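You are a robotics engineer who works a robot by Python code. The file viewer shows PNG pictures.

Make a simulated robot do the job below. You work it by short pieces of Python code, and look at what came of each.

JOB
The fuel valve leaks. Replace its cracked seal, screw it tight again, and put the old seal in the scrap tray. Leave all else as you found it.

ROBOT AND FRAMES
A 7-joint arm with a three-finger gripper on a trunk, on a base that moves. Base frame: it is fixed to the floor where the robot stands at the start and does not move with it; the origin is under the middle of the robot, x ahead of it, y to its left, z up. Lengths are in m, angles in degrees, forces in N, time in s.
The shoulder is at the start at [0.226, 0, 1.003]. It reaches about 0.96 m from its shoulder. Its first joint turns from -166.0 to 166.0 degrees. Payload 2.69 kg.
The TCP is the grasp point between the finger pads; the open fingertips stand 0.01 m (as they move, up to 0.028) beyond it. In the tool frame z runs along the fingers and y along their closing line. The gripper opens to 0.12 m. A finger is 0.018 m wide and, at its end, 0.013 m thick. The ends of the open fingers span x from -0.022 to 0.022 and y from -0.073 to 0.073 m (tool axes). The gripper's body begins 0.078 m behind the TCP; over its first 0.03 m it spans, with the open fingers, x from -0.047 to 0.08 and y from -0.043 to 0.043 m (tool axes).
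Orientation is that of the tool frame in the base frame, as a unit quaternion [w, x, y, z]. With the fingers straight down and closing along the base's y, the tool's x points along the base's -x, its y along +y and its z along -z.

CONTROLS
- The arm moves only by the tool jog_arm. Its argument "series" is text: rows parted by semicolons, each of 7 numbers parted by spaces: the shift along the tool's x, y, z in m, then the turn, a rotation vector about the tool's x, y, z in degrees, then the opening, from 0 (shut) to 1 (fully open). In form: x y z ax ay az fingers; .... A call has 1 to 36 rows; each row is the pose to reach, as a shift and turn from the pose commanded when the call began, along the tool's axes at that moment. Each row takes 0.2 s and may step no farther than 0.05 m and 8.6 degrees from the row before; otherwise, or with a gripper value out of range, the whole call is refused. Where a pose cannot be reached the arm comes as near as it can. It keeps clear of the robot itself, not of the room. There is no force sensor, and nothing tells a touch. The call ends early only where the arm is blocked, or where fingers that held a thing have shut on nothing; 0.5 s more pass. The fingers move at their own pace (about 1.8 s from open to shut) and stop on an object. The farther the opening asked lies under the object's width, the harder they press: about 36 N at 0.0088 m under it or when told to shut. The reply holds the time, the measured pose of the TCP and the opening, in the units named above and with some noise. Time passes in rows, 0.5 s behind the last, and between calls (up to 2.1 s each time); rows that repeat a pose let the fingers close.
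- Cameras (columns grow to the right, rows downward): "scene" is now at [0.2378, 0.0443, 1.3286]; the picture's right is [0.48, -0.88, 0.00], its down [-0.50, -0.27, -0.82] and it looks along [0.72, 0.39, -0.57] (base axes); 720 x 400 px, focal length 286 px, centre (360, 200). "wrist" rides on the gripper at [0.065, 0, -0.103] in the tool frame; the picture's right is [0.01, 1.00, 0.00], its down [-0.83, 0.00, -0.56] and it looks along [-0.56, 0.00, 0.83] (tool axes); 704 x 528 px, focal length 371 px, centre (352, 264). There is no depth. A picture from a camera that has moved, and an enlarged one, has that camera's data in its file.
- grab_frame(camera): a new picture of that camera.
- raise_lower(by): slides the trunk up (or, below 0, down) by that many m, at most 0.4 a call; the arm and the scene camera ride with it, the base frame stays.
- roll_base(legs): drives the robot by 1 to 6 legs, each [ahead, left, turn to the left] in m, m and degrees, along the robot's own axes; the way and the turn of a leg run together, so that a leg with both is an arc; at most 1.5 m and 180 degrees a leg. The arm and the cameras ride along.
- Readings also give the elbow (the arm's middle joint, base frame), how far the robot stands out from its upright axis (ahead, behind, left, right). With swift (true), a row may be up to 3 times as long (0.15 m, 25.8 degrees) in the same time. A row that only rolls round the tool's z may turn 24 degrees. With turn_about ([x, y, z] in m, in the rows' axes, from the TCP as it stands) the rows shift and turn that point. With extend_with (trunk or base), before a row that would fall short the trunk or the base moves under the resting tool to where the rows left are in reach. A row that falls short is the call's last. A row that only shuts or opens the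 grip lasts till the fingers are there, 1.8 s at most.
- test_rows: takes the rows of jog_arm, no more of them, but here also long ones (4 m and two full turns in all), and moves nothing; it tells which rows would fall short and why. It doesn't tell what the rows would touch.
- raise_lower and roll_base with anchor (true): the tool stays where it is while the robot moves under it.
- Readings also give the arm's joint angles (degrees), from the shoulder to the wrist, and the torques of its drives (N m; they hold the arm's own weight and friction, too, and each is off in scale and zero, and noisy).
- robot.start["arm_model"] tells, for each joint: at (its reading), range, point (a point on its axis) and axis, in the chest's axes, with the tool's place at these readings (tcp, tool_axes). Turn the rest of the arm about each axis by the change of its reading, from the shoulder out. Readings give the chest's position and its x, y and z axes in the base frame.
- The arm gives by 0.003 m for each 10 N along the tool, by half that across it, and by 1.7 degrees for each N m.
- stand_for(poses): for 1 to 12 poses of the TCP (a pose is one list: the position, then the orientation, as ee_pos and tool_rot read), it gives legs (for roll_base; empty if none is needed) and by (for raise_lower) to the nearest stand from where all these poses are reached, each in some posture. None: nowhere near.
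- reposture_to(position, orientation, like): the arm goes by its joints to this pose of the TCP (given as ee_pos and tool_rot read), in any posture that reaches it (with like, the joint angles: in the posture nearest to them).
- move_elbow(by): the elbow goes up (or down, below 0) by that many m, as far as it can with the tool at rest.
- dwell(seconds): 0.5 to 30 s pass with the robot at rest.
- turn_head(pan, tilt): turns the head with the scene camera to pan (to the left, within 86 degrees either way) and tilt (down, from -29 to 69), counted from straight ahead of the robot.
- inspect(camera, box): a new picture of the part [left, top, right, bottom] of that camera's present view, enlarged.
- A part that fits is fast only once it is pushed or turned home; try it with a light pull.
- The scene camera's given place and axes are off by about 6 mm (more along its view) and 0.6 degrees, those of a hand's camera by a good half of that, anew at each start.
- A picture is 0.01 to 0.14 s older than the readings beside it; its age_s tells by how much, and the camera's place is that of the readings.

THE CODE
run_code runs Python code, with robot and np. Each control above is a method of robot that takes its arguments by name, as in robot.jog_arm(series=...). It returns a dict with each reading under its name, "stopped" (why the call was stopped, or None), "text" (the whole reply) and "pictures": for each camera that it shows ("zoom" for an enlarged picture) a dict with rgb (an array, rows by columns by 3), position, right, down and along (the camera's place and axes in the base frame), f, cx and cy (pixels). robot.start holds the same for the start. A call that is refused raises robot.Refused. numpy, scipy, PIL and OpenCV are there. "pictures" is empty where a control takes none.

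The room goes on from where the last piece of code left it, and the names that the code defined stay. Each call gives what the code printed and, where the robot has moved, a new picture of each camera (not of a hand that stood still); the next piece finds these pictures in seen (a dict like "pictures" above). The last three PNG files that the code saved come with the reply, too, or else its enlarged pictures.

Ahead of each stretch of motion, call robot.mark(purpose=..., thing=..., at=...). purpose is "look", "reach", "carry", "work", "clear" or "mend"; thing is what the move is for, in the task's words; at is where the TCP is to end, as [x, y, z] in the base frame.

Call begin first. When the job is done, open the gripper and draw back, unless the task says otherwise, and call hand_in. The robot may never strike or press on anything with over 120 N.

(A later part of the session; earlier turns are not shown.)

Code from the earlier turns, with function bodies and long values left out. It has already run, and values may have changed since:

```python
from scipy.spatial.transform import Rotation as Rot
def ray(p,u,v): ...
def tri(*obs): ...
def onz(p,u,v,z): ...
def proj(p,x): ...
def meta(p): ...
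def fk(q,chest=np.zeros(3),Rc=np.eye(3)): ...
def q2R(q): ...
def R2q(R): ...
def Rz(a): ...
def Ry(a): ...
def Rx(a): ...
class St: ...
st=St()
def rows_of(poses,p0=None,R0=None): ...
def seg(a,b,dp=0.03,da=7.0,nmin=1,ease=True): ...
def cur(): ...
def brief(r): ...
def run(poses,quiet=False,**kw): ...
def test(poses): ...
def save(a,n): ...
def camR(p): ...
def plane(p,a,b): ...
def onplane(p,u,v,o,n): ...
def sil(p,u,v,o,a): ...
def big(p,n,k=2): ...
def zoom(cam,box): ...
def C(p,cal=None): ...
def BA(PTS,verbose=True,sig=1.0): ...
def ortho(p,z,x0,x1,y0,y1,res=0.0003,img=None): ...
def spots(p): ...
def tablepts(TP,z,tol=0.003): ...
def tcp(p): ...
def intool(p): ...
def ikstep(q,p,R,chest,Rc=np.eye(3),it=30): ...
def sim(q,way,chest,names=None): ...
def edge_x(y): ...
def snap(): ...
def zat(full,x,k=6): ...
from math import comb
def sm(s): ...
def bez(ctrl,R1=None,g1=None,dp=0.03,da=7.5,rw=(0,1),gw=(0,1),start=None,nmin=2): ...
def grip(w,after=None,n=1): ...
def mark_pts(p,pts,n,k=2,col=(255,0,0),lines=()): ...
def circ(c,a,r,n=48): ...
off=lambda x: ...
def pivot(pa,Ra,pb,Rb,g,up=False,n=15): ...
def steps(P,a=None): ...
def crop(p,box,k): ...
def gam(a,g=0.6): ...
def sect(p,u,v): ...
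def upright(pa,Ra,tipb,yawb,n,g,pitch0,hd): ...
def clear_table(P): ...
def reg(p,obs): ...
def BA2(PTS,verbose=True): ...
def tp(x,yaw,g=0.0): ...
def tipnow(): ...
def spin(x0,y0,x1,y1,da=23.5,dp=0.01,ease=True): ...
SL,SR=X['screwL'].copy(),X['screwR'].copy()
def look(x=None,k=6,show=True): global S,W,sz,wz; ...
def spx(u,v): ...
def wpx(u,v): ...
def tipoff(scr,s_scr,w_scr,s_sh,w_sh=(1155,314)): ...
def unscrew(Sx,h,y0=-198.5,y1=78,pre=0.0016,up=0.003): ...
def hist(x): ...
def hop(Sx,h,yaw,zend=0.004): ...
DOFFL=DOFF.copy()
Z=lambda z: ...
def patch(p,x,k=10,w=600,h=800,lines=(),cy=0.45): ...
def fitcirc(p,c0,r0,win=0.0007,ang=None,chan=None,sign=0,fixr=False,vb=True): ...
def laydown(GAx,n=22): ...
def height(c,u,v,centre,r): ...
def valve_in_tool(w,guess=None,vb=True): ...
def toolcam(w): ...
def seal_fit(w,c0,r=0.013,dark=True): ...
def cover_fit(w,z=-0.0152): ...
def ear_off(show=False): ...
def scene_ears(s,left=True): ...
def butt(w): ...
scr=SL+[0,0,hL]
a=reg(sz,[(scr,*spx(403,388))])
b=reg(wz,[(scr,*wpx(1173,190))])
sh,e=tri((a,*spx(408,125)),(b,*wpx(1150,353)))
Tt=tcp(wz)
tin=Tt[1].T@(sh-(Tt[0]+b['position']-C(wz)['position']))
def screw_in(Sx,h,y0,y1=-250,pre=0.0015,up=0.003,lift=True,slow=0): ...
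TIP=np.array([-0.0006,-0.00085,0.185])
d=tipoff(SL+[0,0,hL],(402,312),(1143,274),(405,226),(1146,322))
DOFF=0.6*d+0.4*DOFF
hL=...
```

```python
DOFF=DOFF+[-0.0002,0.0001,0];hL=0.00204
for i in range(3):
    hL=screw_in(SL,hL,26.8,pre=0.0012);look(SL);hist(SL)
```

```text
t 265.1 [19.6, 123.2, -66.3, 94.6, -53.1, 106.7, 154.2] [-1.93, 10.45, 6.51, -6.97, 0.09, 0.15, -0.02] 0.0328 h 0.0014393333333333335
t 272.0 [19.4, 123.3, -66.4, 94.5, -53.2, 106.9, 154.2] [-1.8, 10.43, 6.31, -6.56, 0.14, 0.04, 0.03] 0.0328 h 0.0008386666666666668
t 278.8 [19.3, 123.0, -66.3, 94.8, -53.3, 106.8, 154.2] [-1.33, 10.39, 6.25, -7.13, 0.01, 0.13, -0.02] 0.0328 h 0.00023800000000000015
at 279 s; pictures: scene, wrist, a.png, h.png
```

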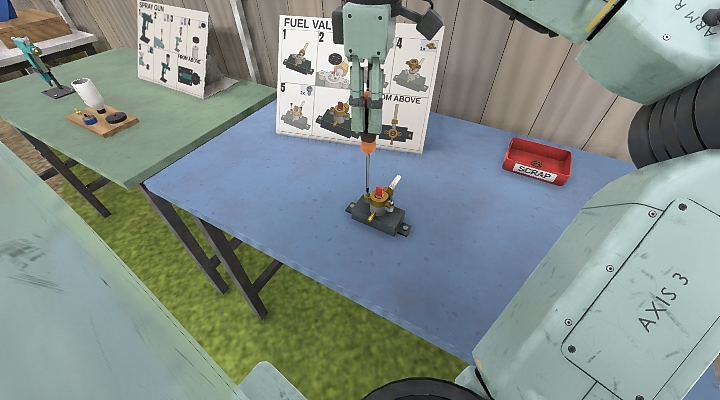

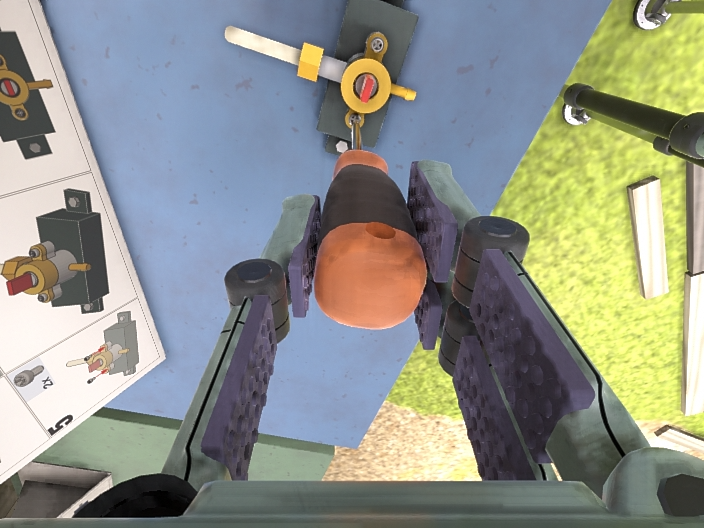

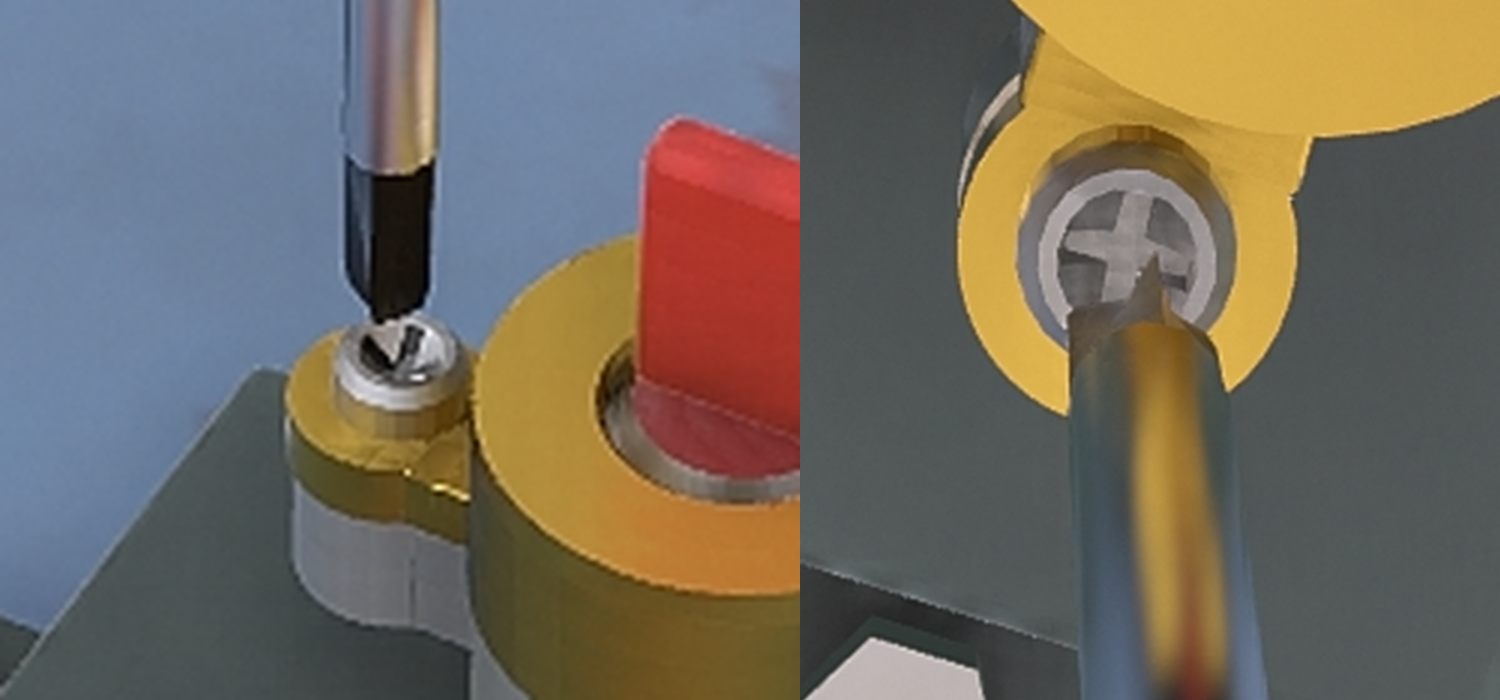

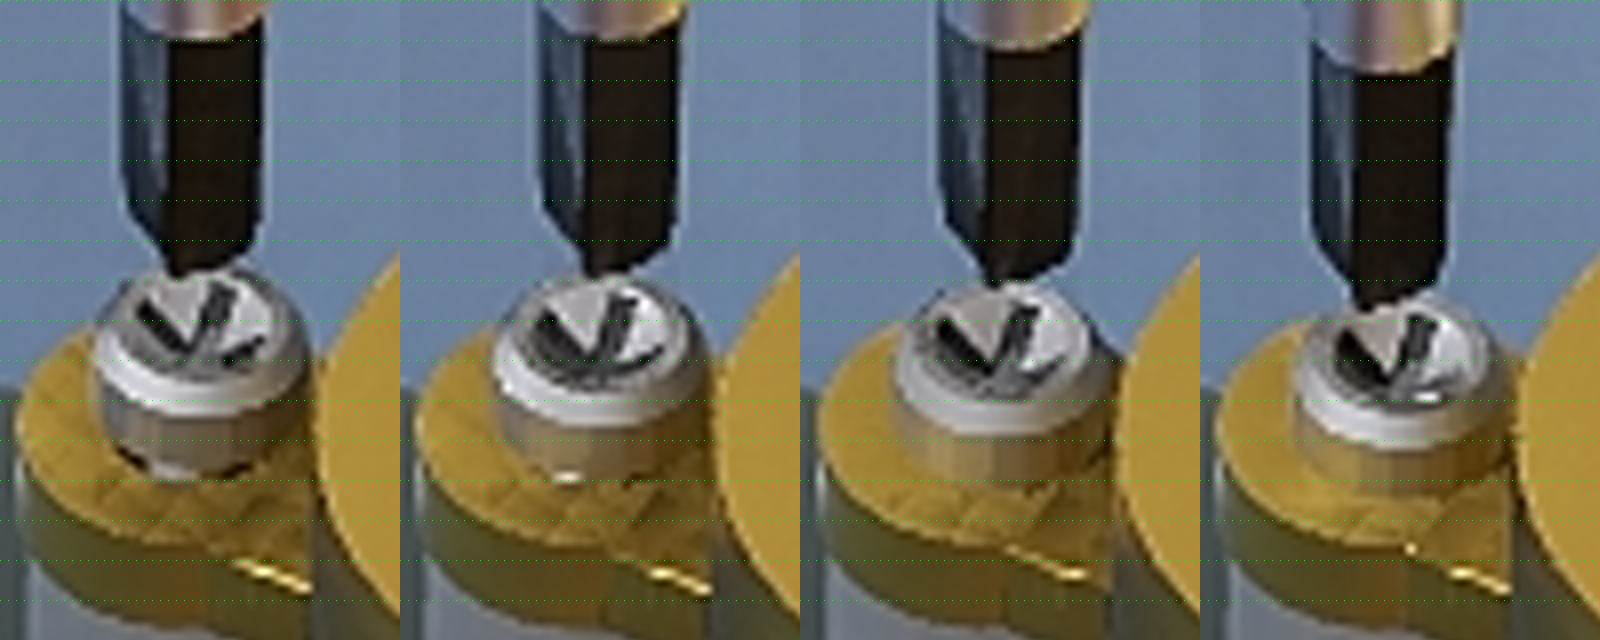

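```python
DOFFL2=DOFF.copy();DOFF=DOFF+[-0.0002,-0.0002,0];hR=0.004
P=hop(SR,hR,73.0,zend=0.003)
robot.mark(purpose='reach',thing='right screw',at=P[-1][0].tolist())
r=run(P);st.yaw=73.0
look(SR);HIST=[];hist(SR)
```

```text
Traceback (most recent call last):
  File "code89", line 3, in <module>
    P=hop(SR,hR,73.0,zend=0.003)
  File "code47", line 9, in hop
    x=p+R@TIP+DOFF;d=np.linalg.norm((x-(SL+SR)/2)[:2]);assert d>0.015 and (x[2]>0.926 or d>0.024),(d,x)
                                                              ^^^^^^^^^^^^^^^^^^^^^^^^^^^^^^^^^^^
AssertionError: (np.float64(0.023262880944272268), array([0.7602, 0.3483, 0.925 ]))
at 279 s; pictures: none, as the robot has not moved
```

```python
def hop(Sx,h,yaw,zend=0.004):
    x0=tipnow();y0=st.yaw;sg=np.sign(yaw-y0);x1=Sx+[0,0,0.017];mid=(SL+SR)/2+[-0.026,-0.003,0.03]
    Pc=np.array([x0,x0+[0,0,0.026],mid+[-0.02,0,0],x1+[0,0,0.006],x1]);n=8
    dy=min(8*n,abs(yaw-y0))*sg
    P=[tp(sum(comb(4,i)*s**i*(1-s)**(4-i)*Pc[i] for i in range(5)),y0+dy*s) for s in np.arange(1,n+1)/n]
    for p,R,g in P:
        x=p+R@TIP+DOFF;d=np.linalg.norm((x-(SL+SR)/2)[:2]);assert d>0.015 and (x[2]>0.925 or d>0.023),(d,x)
    return P+spin(x1,y0+dy,Sx+[0,0,h+zend],yaw,dp=0.0012,ease=False)
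P=hop(SR,hR,73.0,zend=0.003)
robot.mark(purpose='reach',thing='right screw',at=P[-1][0].tolist())
r=run(P);st.yaw=73.0
look(SR);HIST=[];hist(SR)
```

```text
t 283.1 stopped None ee [0.7685, 0.3021, 1.104] rot [-0.001, -0.595, 0.803, 0.0] grip 0.0328
 q [22.8, 114.4, -57.1, 98.6, -57.8, 115.2, -162.5] tau [-1.68, 11.02, 6.45, -5.65, 0.11, 0.04, 0.01] elbow [0.7372, -0.0189, 1.1707] chest [0.3353, 0.0792, 1.0035] base [0.2062, 0.08, 0.1]
 err mm [0.0477 0.509  0.9867] deg [-0.0682  0.0922  0.0748]
at 283 s; pictures: scene, wrist, a.png, h.png
```

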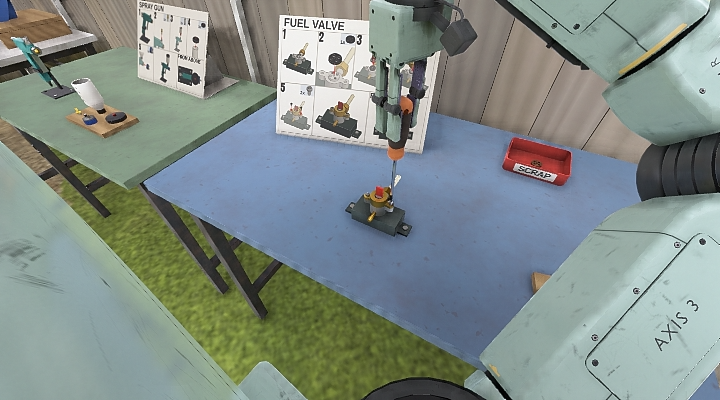

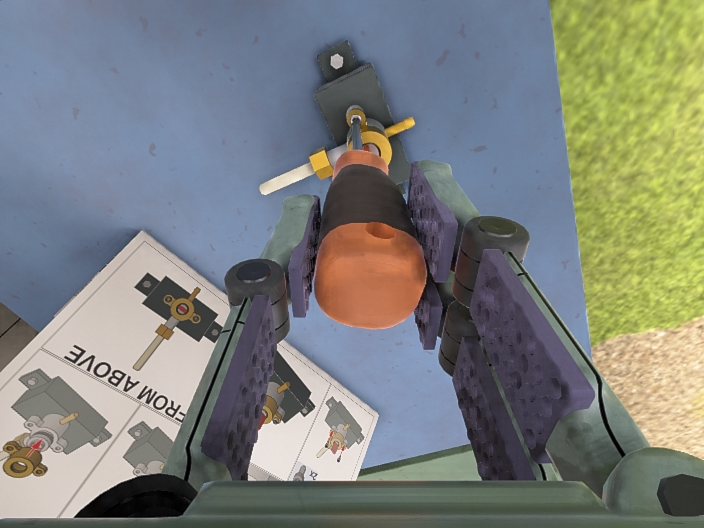

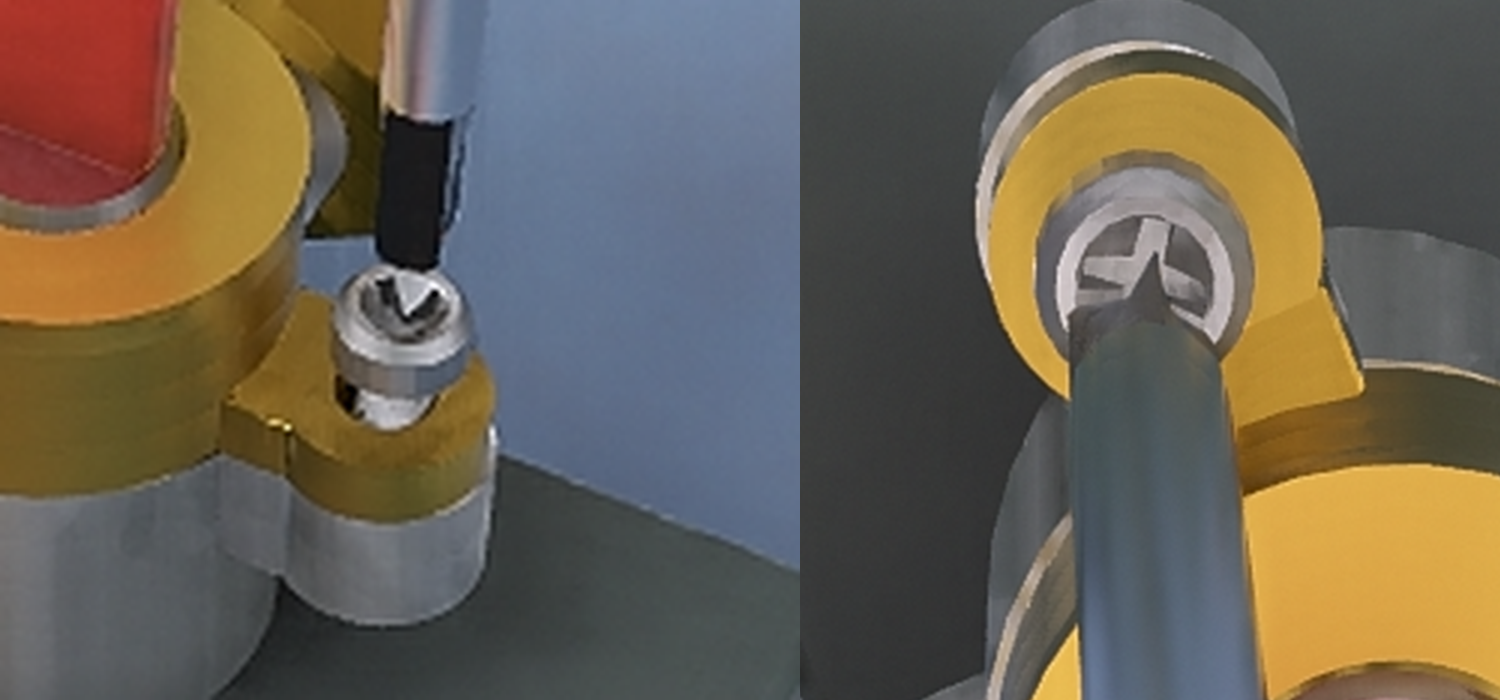

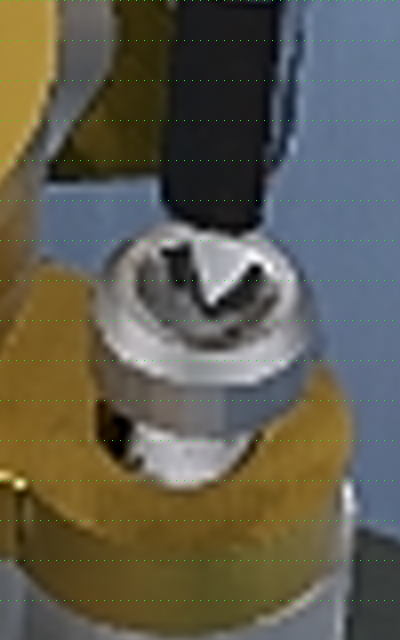

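```python
print(DOFF,DOFFL2,hL,hR,st.yaw, tipnow())
look(SR)
```

```text
[ 0.0003 -0.0009  0.0013] [ 0.0005 -0.0007  0.0013] 0.00023800000000000015 0.004 73.0 [0.7698 0.301  0.9194]
at 283 s; pictures: a.png
```

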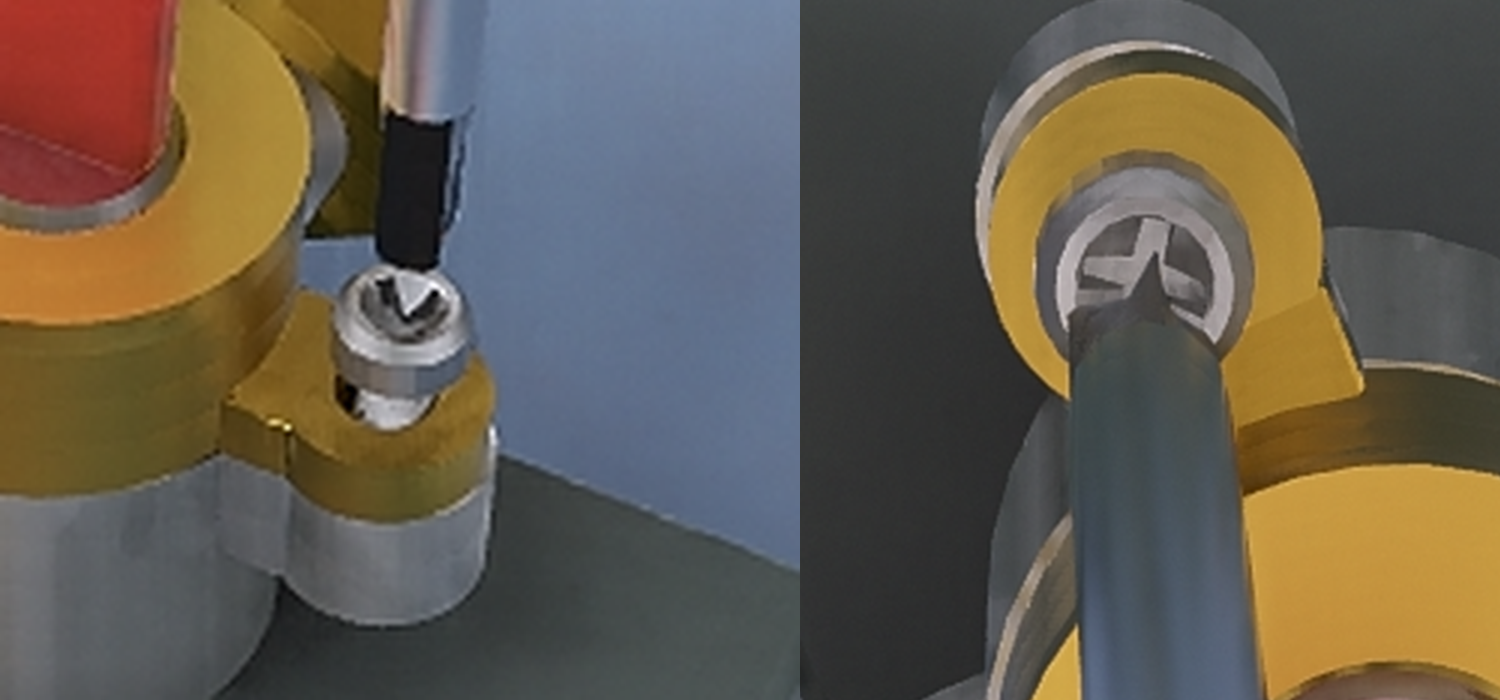

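```python
d=tipoff(SR+[0,0,hR],(403,301),(1146,283),(420,225),(1145,324));print(d,DOFF)
if np.linalg.norm((d-DOFF)[:2])<0.001:
    DOFF=np.array([0.5*(d[0]+DOFF[0]),0.5*(d[1]+DOFF[1]),DOFF[2]])
    robot.mark(purpose='work',thing='right screw of the fuel valve',at=list(tp(SR+[0,0,hR],-250)[0]))
    hR=screw_in(SR,hR,73.0,slow=48,up=0.0035)
    look(SR);hist(SR)
```

```text
shoulder-screw mm [ 0.171  -0.2857  7.1302] [0.0002, 0.0002]
[ 0.0005 -0.0012  0.0014] [ 0.0003 -0.0009  0.0013]
t 288.1 [27.6, 121.6, -62.2, 98.6, -52.5, 108.4, 151.3] [-2.14, 10.28, 6.25, -7.12, 0.09, 0.11, 0.04] 0.0328 h 0.0032966666666666665
at 288 s; pictures: scene, wrist, a.png, h.png
```

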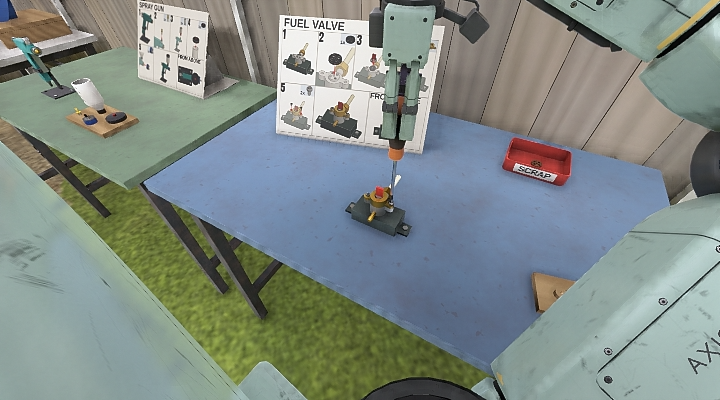

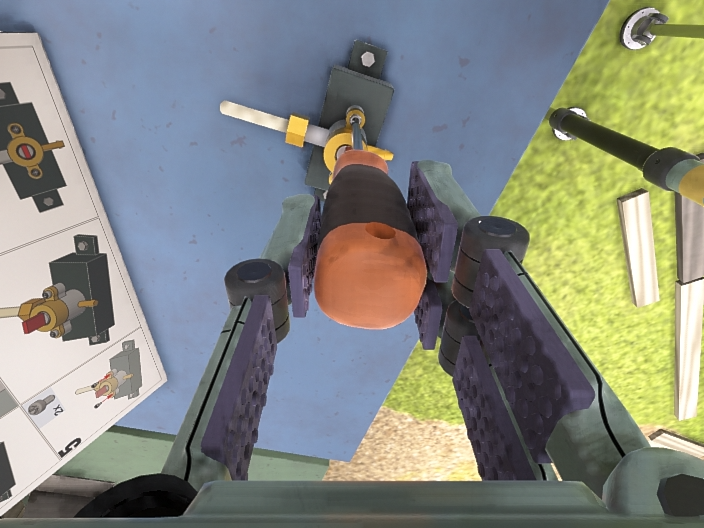

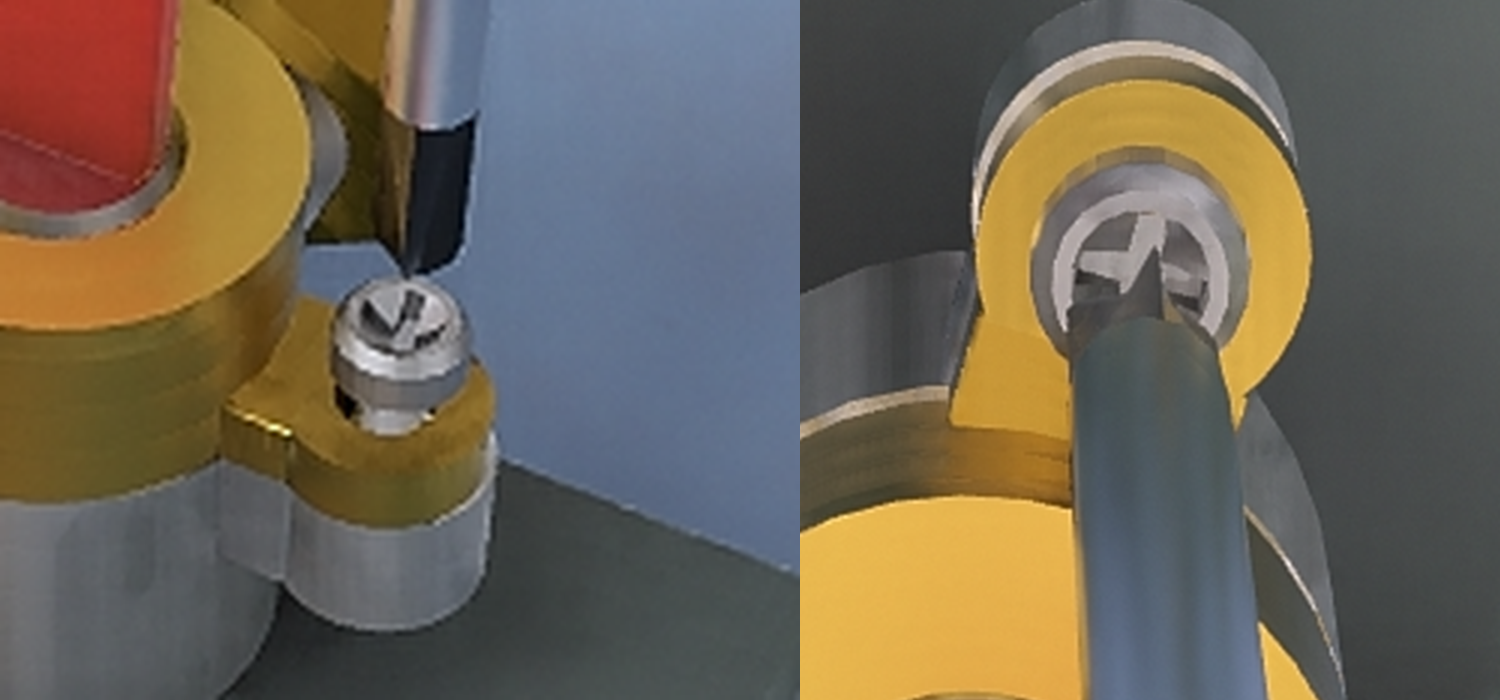

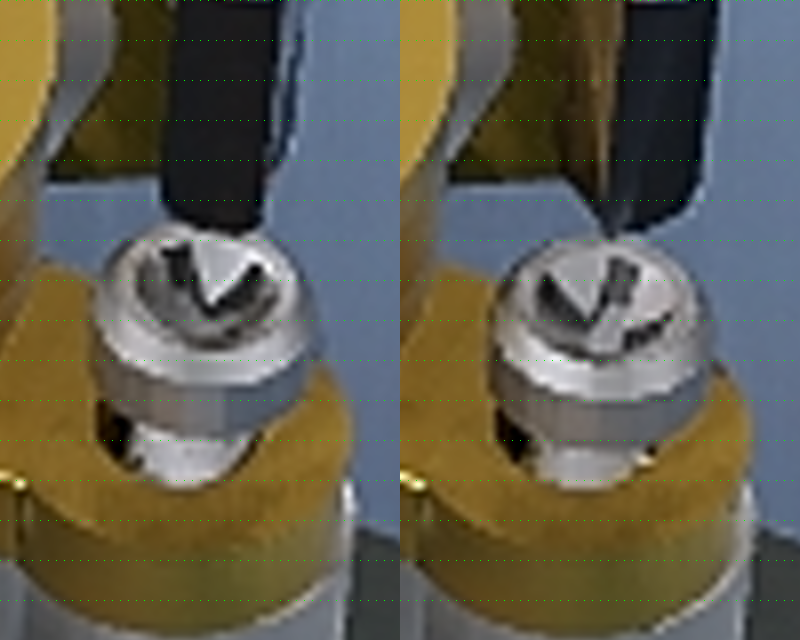

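```python
for i in range(2):
    hR=screw_in(SR,hR,26.5,pre=0.0012)
    look(SR);hist(SR)
    if st.last['stopped']: break
```

```text
t 294.8 [29.2, 123.6, -63.5, 99.0, -51.0, 106.1, 149.8] [-2.08, 9.75, 6.22, -7.18, 0.07, 0.11, 0.01] 0.0328 h 0.0026966666666666667
t 301.6 [29.2, 123.5, -63.4, 99.0, -51.0, 106.2, 149.8] [-2.12, 9.78, 5.92, -7.29, 0.09, 0.13, -0.08] 0.0328 h 0.002096666666666667
at 302 s; pictures: scene, wrist, a.png, h.png
```

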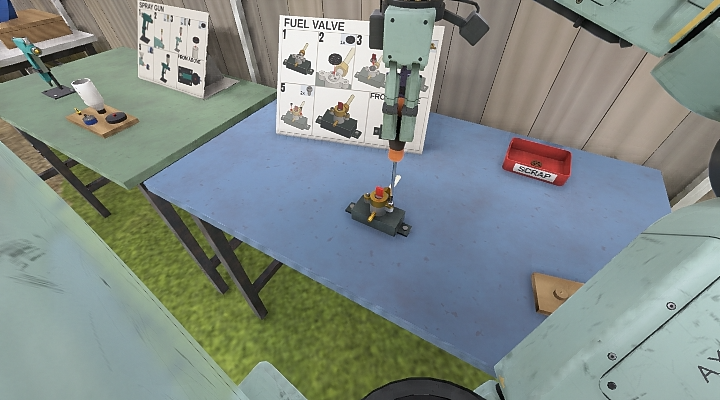

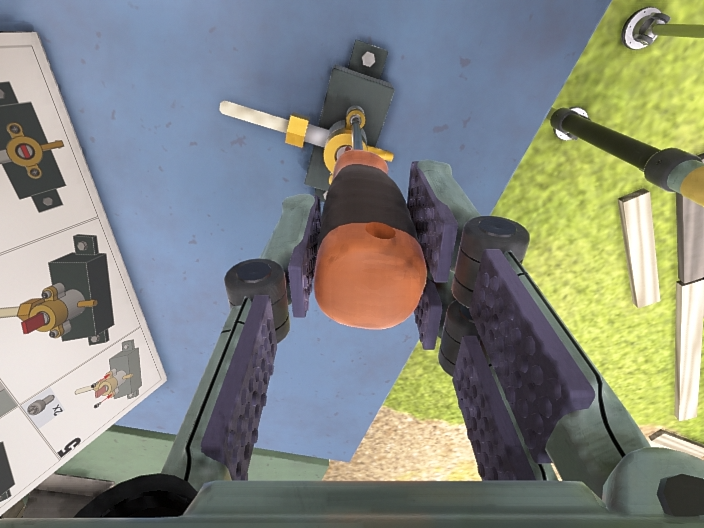

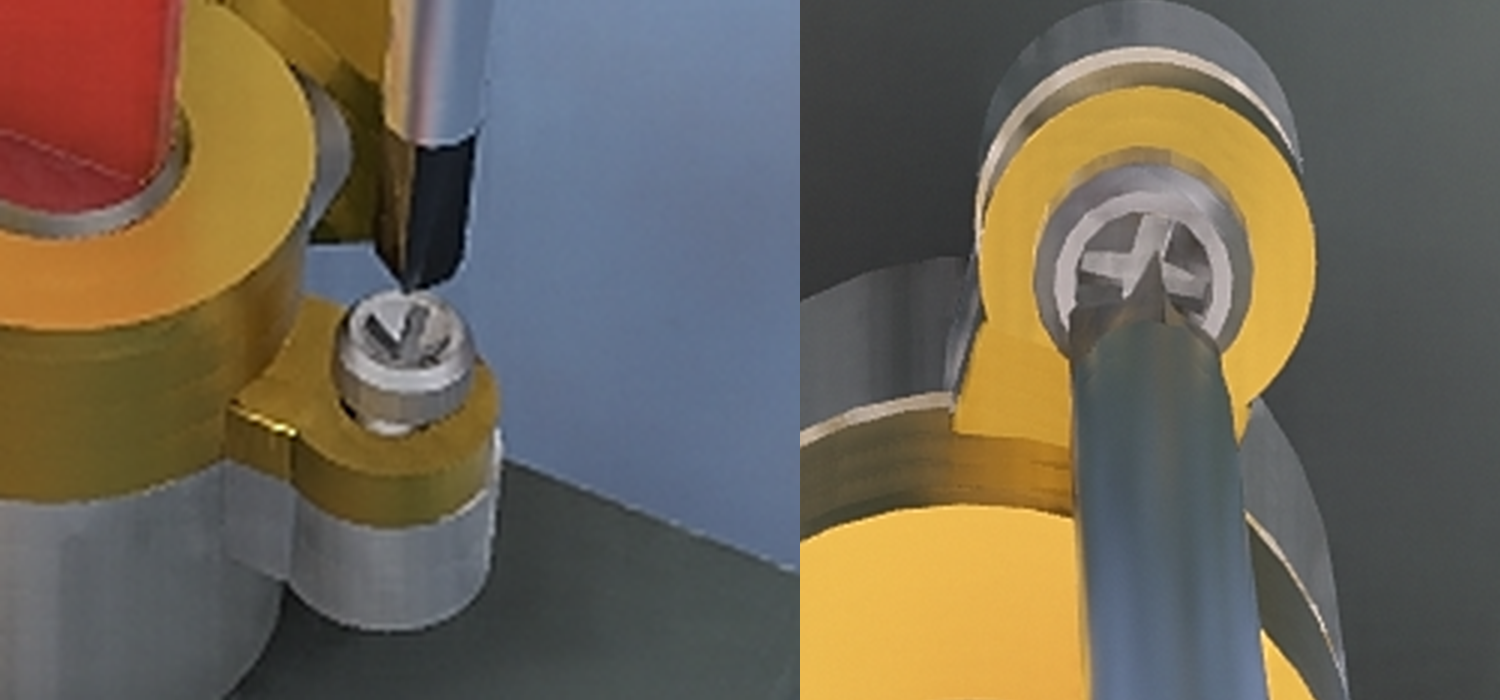

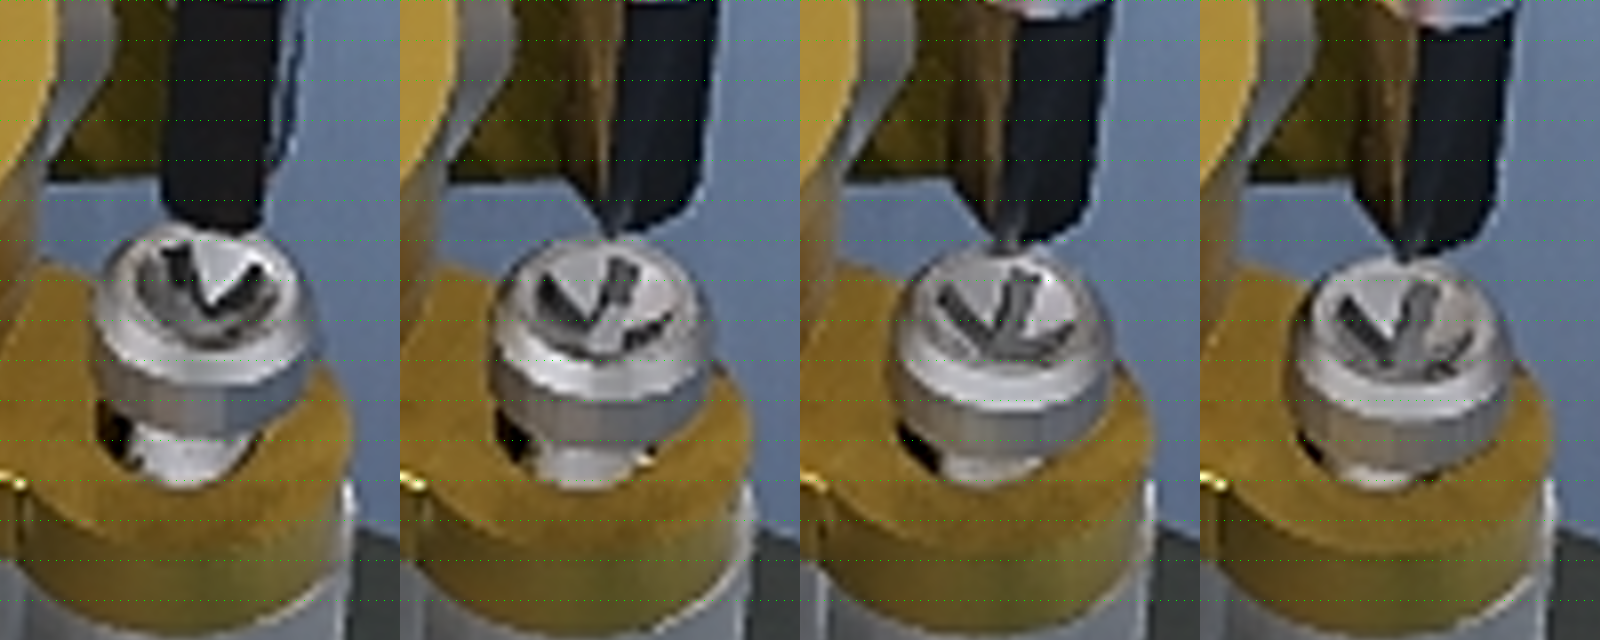

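```python
for i in range(3):
    hR=screw_in(SR,hR,26.5,pre=0.0012)
    look(SR);hist(SR)
    if st.last['stopped']: break
```

```text
t 308.3 [29.2, 123.6, -63.5, 99.1, -51.0, 106.1, 150.2] [-1.92, 9.71, 6.54, -6.9, 0.03, 0.11, -0.01] 0.0328 h 0.001496666666666667
t 315.2 [29.3, 123.6, -63.6, 99.0, -50.9, 105.9, 149.7] [-2.2, 9.84, 5.59, -7.3, 0.13, 0.15, -0.02] 0.0328 h 0.000896666666666667
t 321.9 [29.2, 123.4, -63.5, 99.3, -51.2, 106.1, 150.0] [-1.62, 10.03, 6.46, -7.19, 0.13, 0.11, 0.0] 0.0328 h 0.0002966666666666671
at 322 s; pictures: scene, wrist, a.png, h.png
```

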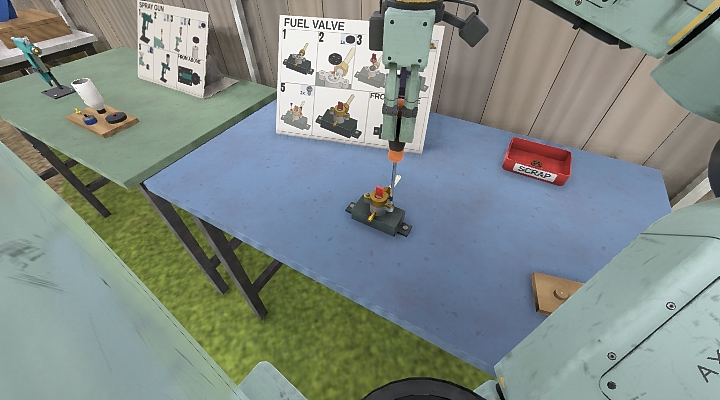

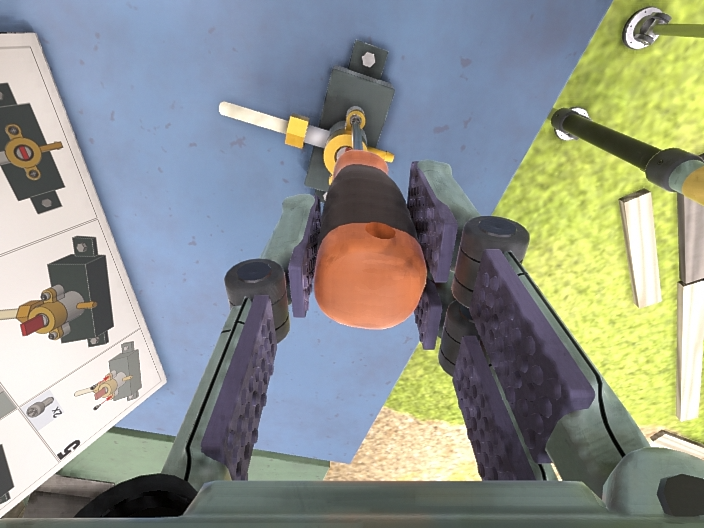

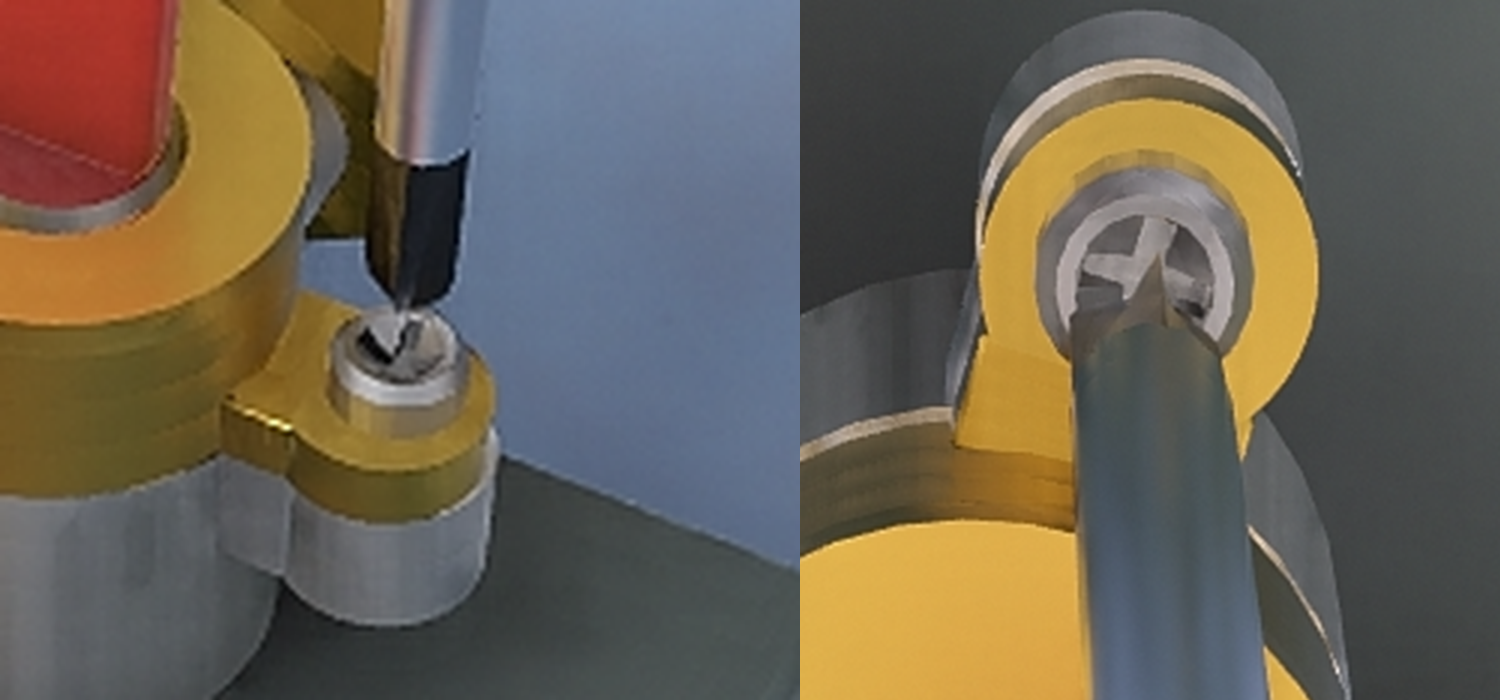

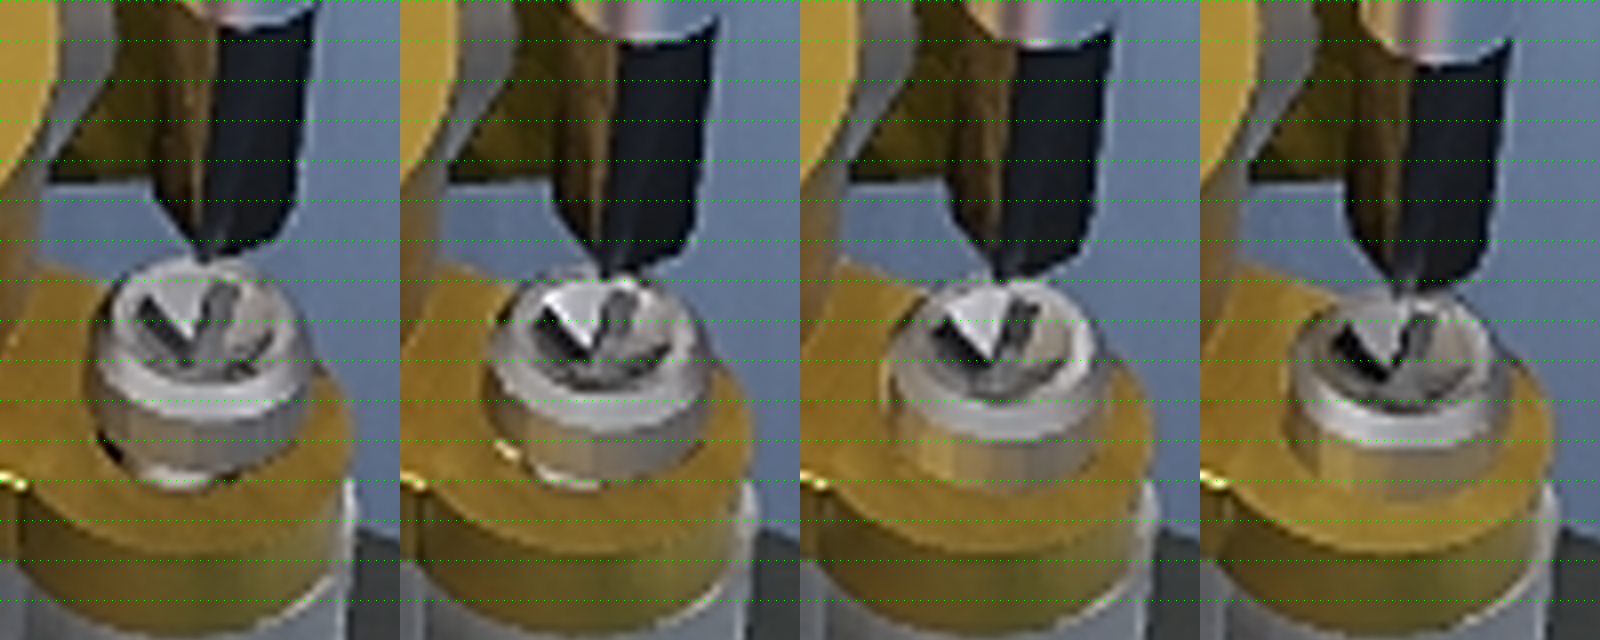

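```python
def yaw_meas(r):
    R=q2R(r['tool_rot']);return np.degrees(Rot.from_matrix(R@st.R.T).as_rotvec())[2]
def rd(r): print('yaw',round(st.yaw,1),'lag',round(yaw_meas(r),2),'dz mm',round(1000*(r['ee_pos'][2]-st.p[2]),1),'tq',r['joint torques'],'w',r['grip_width'],r['stopped'])
def engage(Sx,h,y0,y1,pre=0.004,P=None):
    Z=lambda z:Sx+[0,0,h+z]
    if P is None: P=spin(tipnow(),st.yaw,Z(0.002),y0-5,da=23,ease=False) if abs(st.yaw-y0)>8 else []
    P+=[tp(Z(0.0005),y0),tp(Z(-0.002),y0),tp(Z(-0.0042),y0),tp(Z(-0.0042-pre/2),y0-5),tp(Z(-0.0042-pre),y0-12)]
    P+=spin(Z(-0.0042-pre),y0-12,Z(-0.0044-pre),y1,da=14,ease=False)
    r=run(P,quiet=True);st.yaw=y1;rd(r);return r
def more(dy):
    x=tipnow();r=run(spin(x,st.yaw,x,st.yaw-dy,da=8,ease=False),quiet=True);st.yaw-=dy;rd(r);return r
r=engage(SR,hR,26.5,-80)
look(SR);hist(SR)
```

```text
yaw -80 lag 0.23 dz mm 5.6 tq [-1.5, 8.68, 3.91, -4.18, 0.08, -0.19, 0.06] w 0.0328 None
at 327 s; pictures: scene, wrist, a.png, h.png
```

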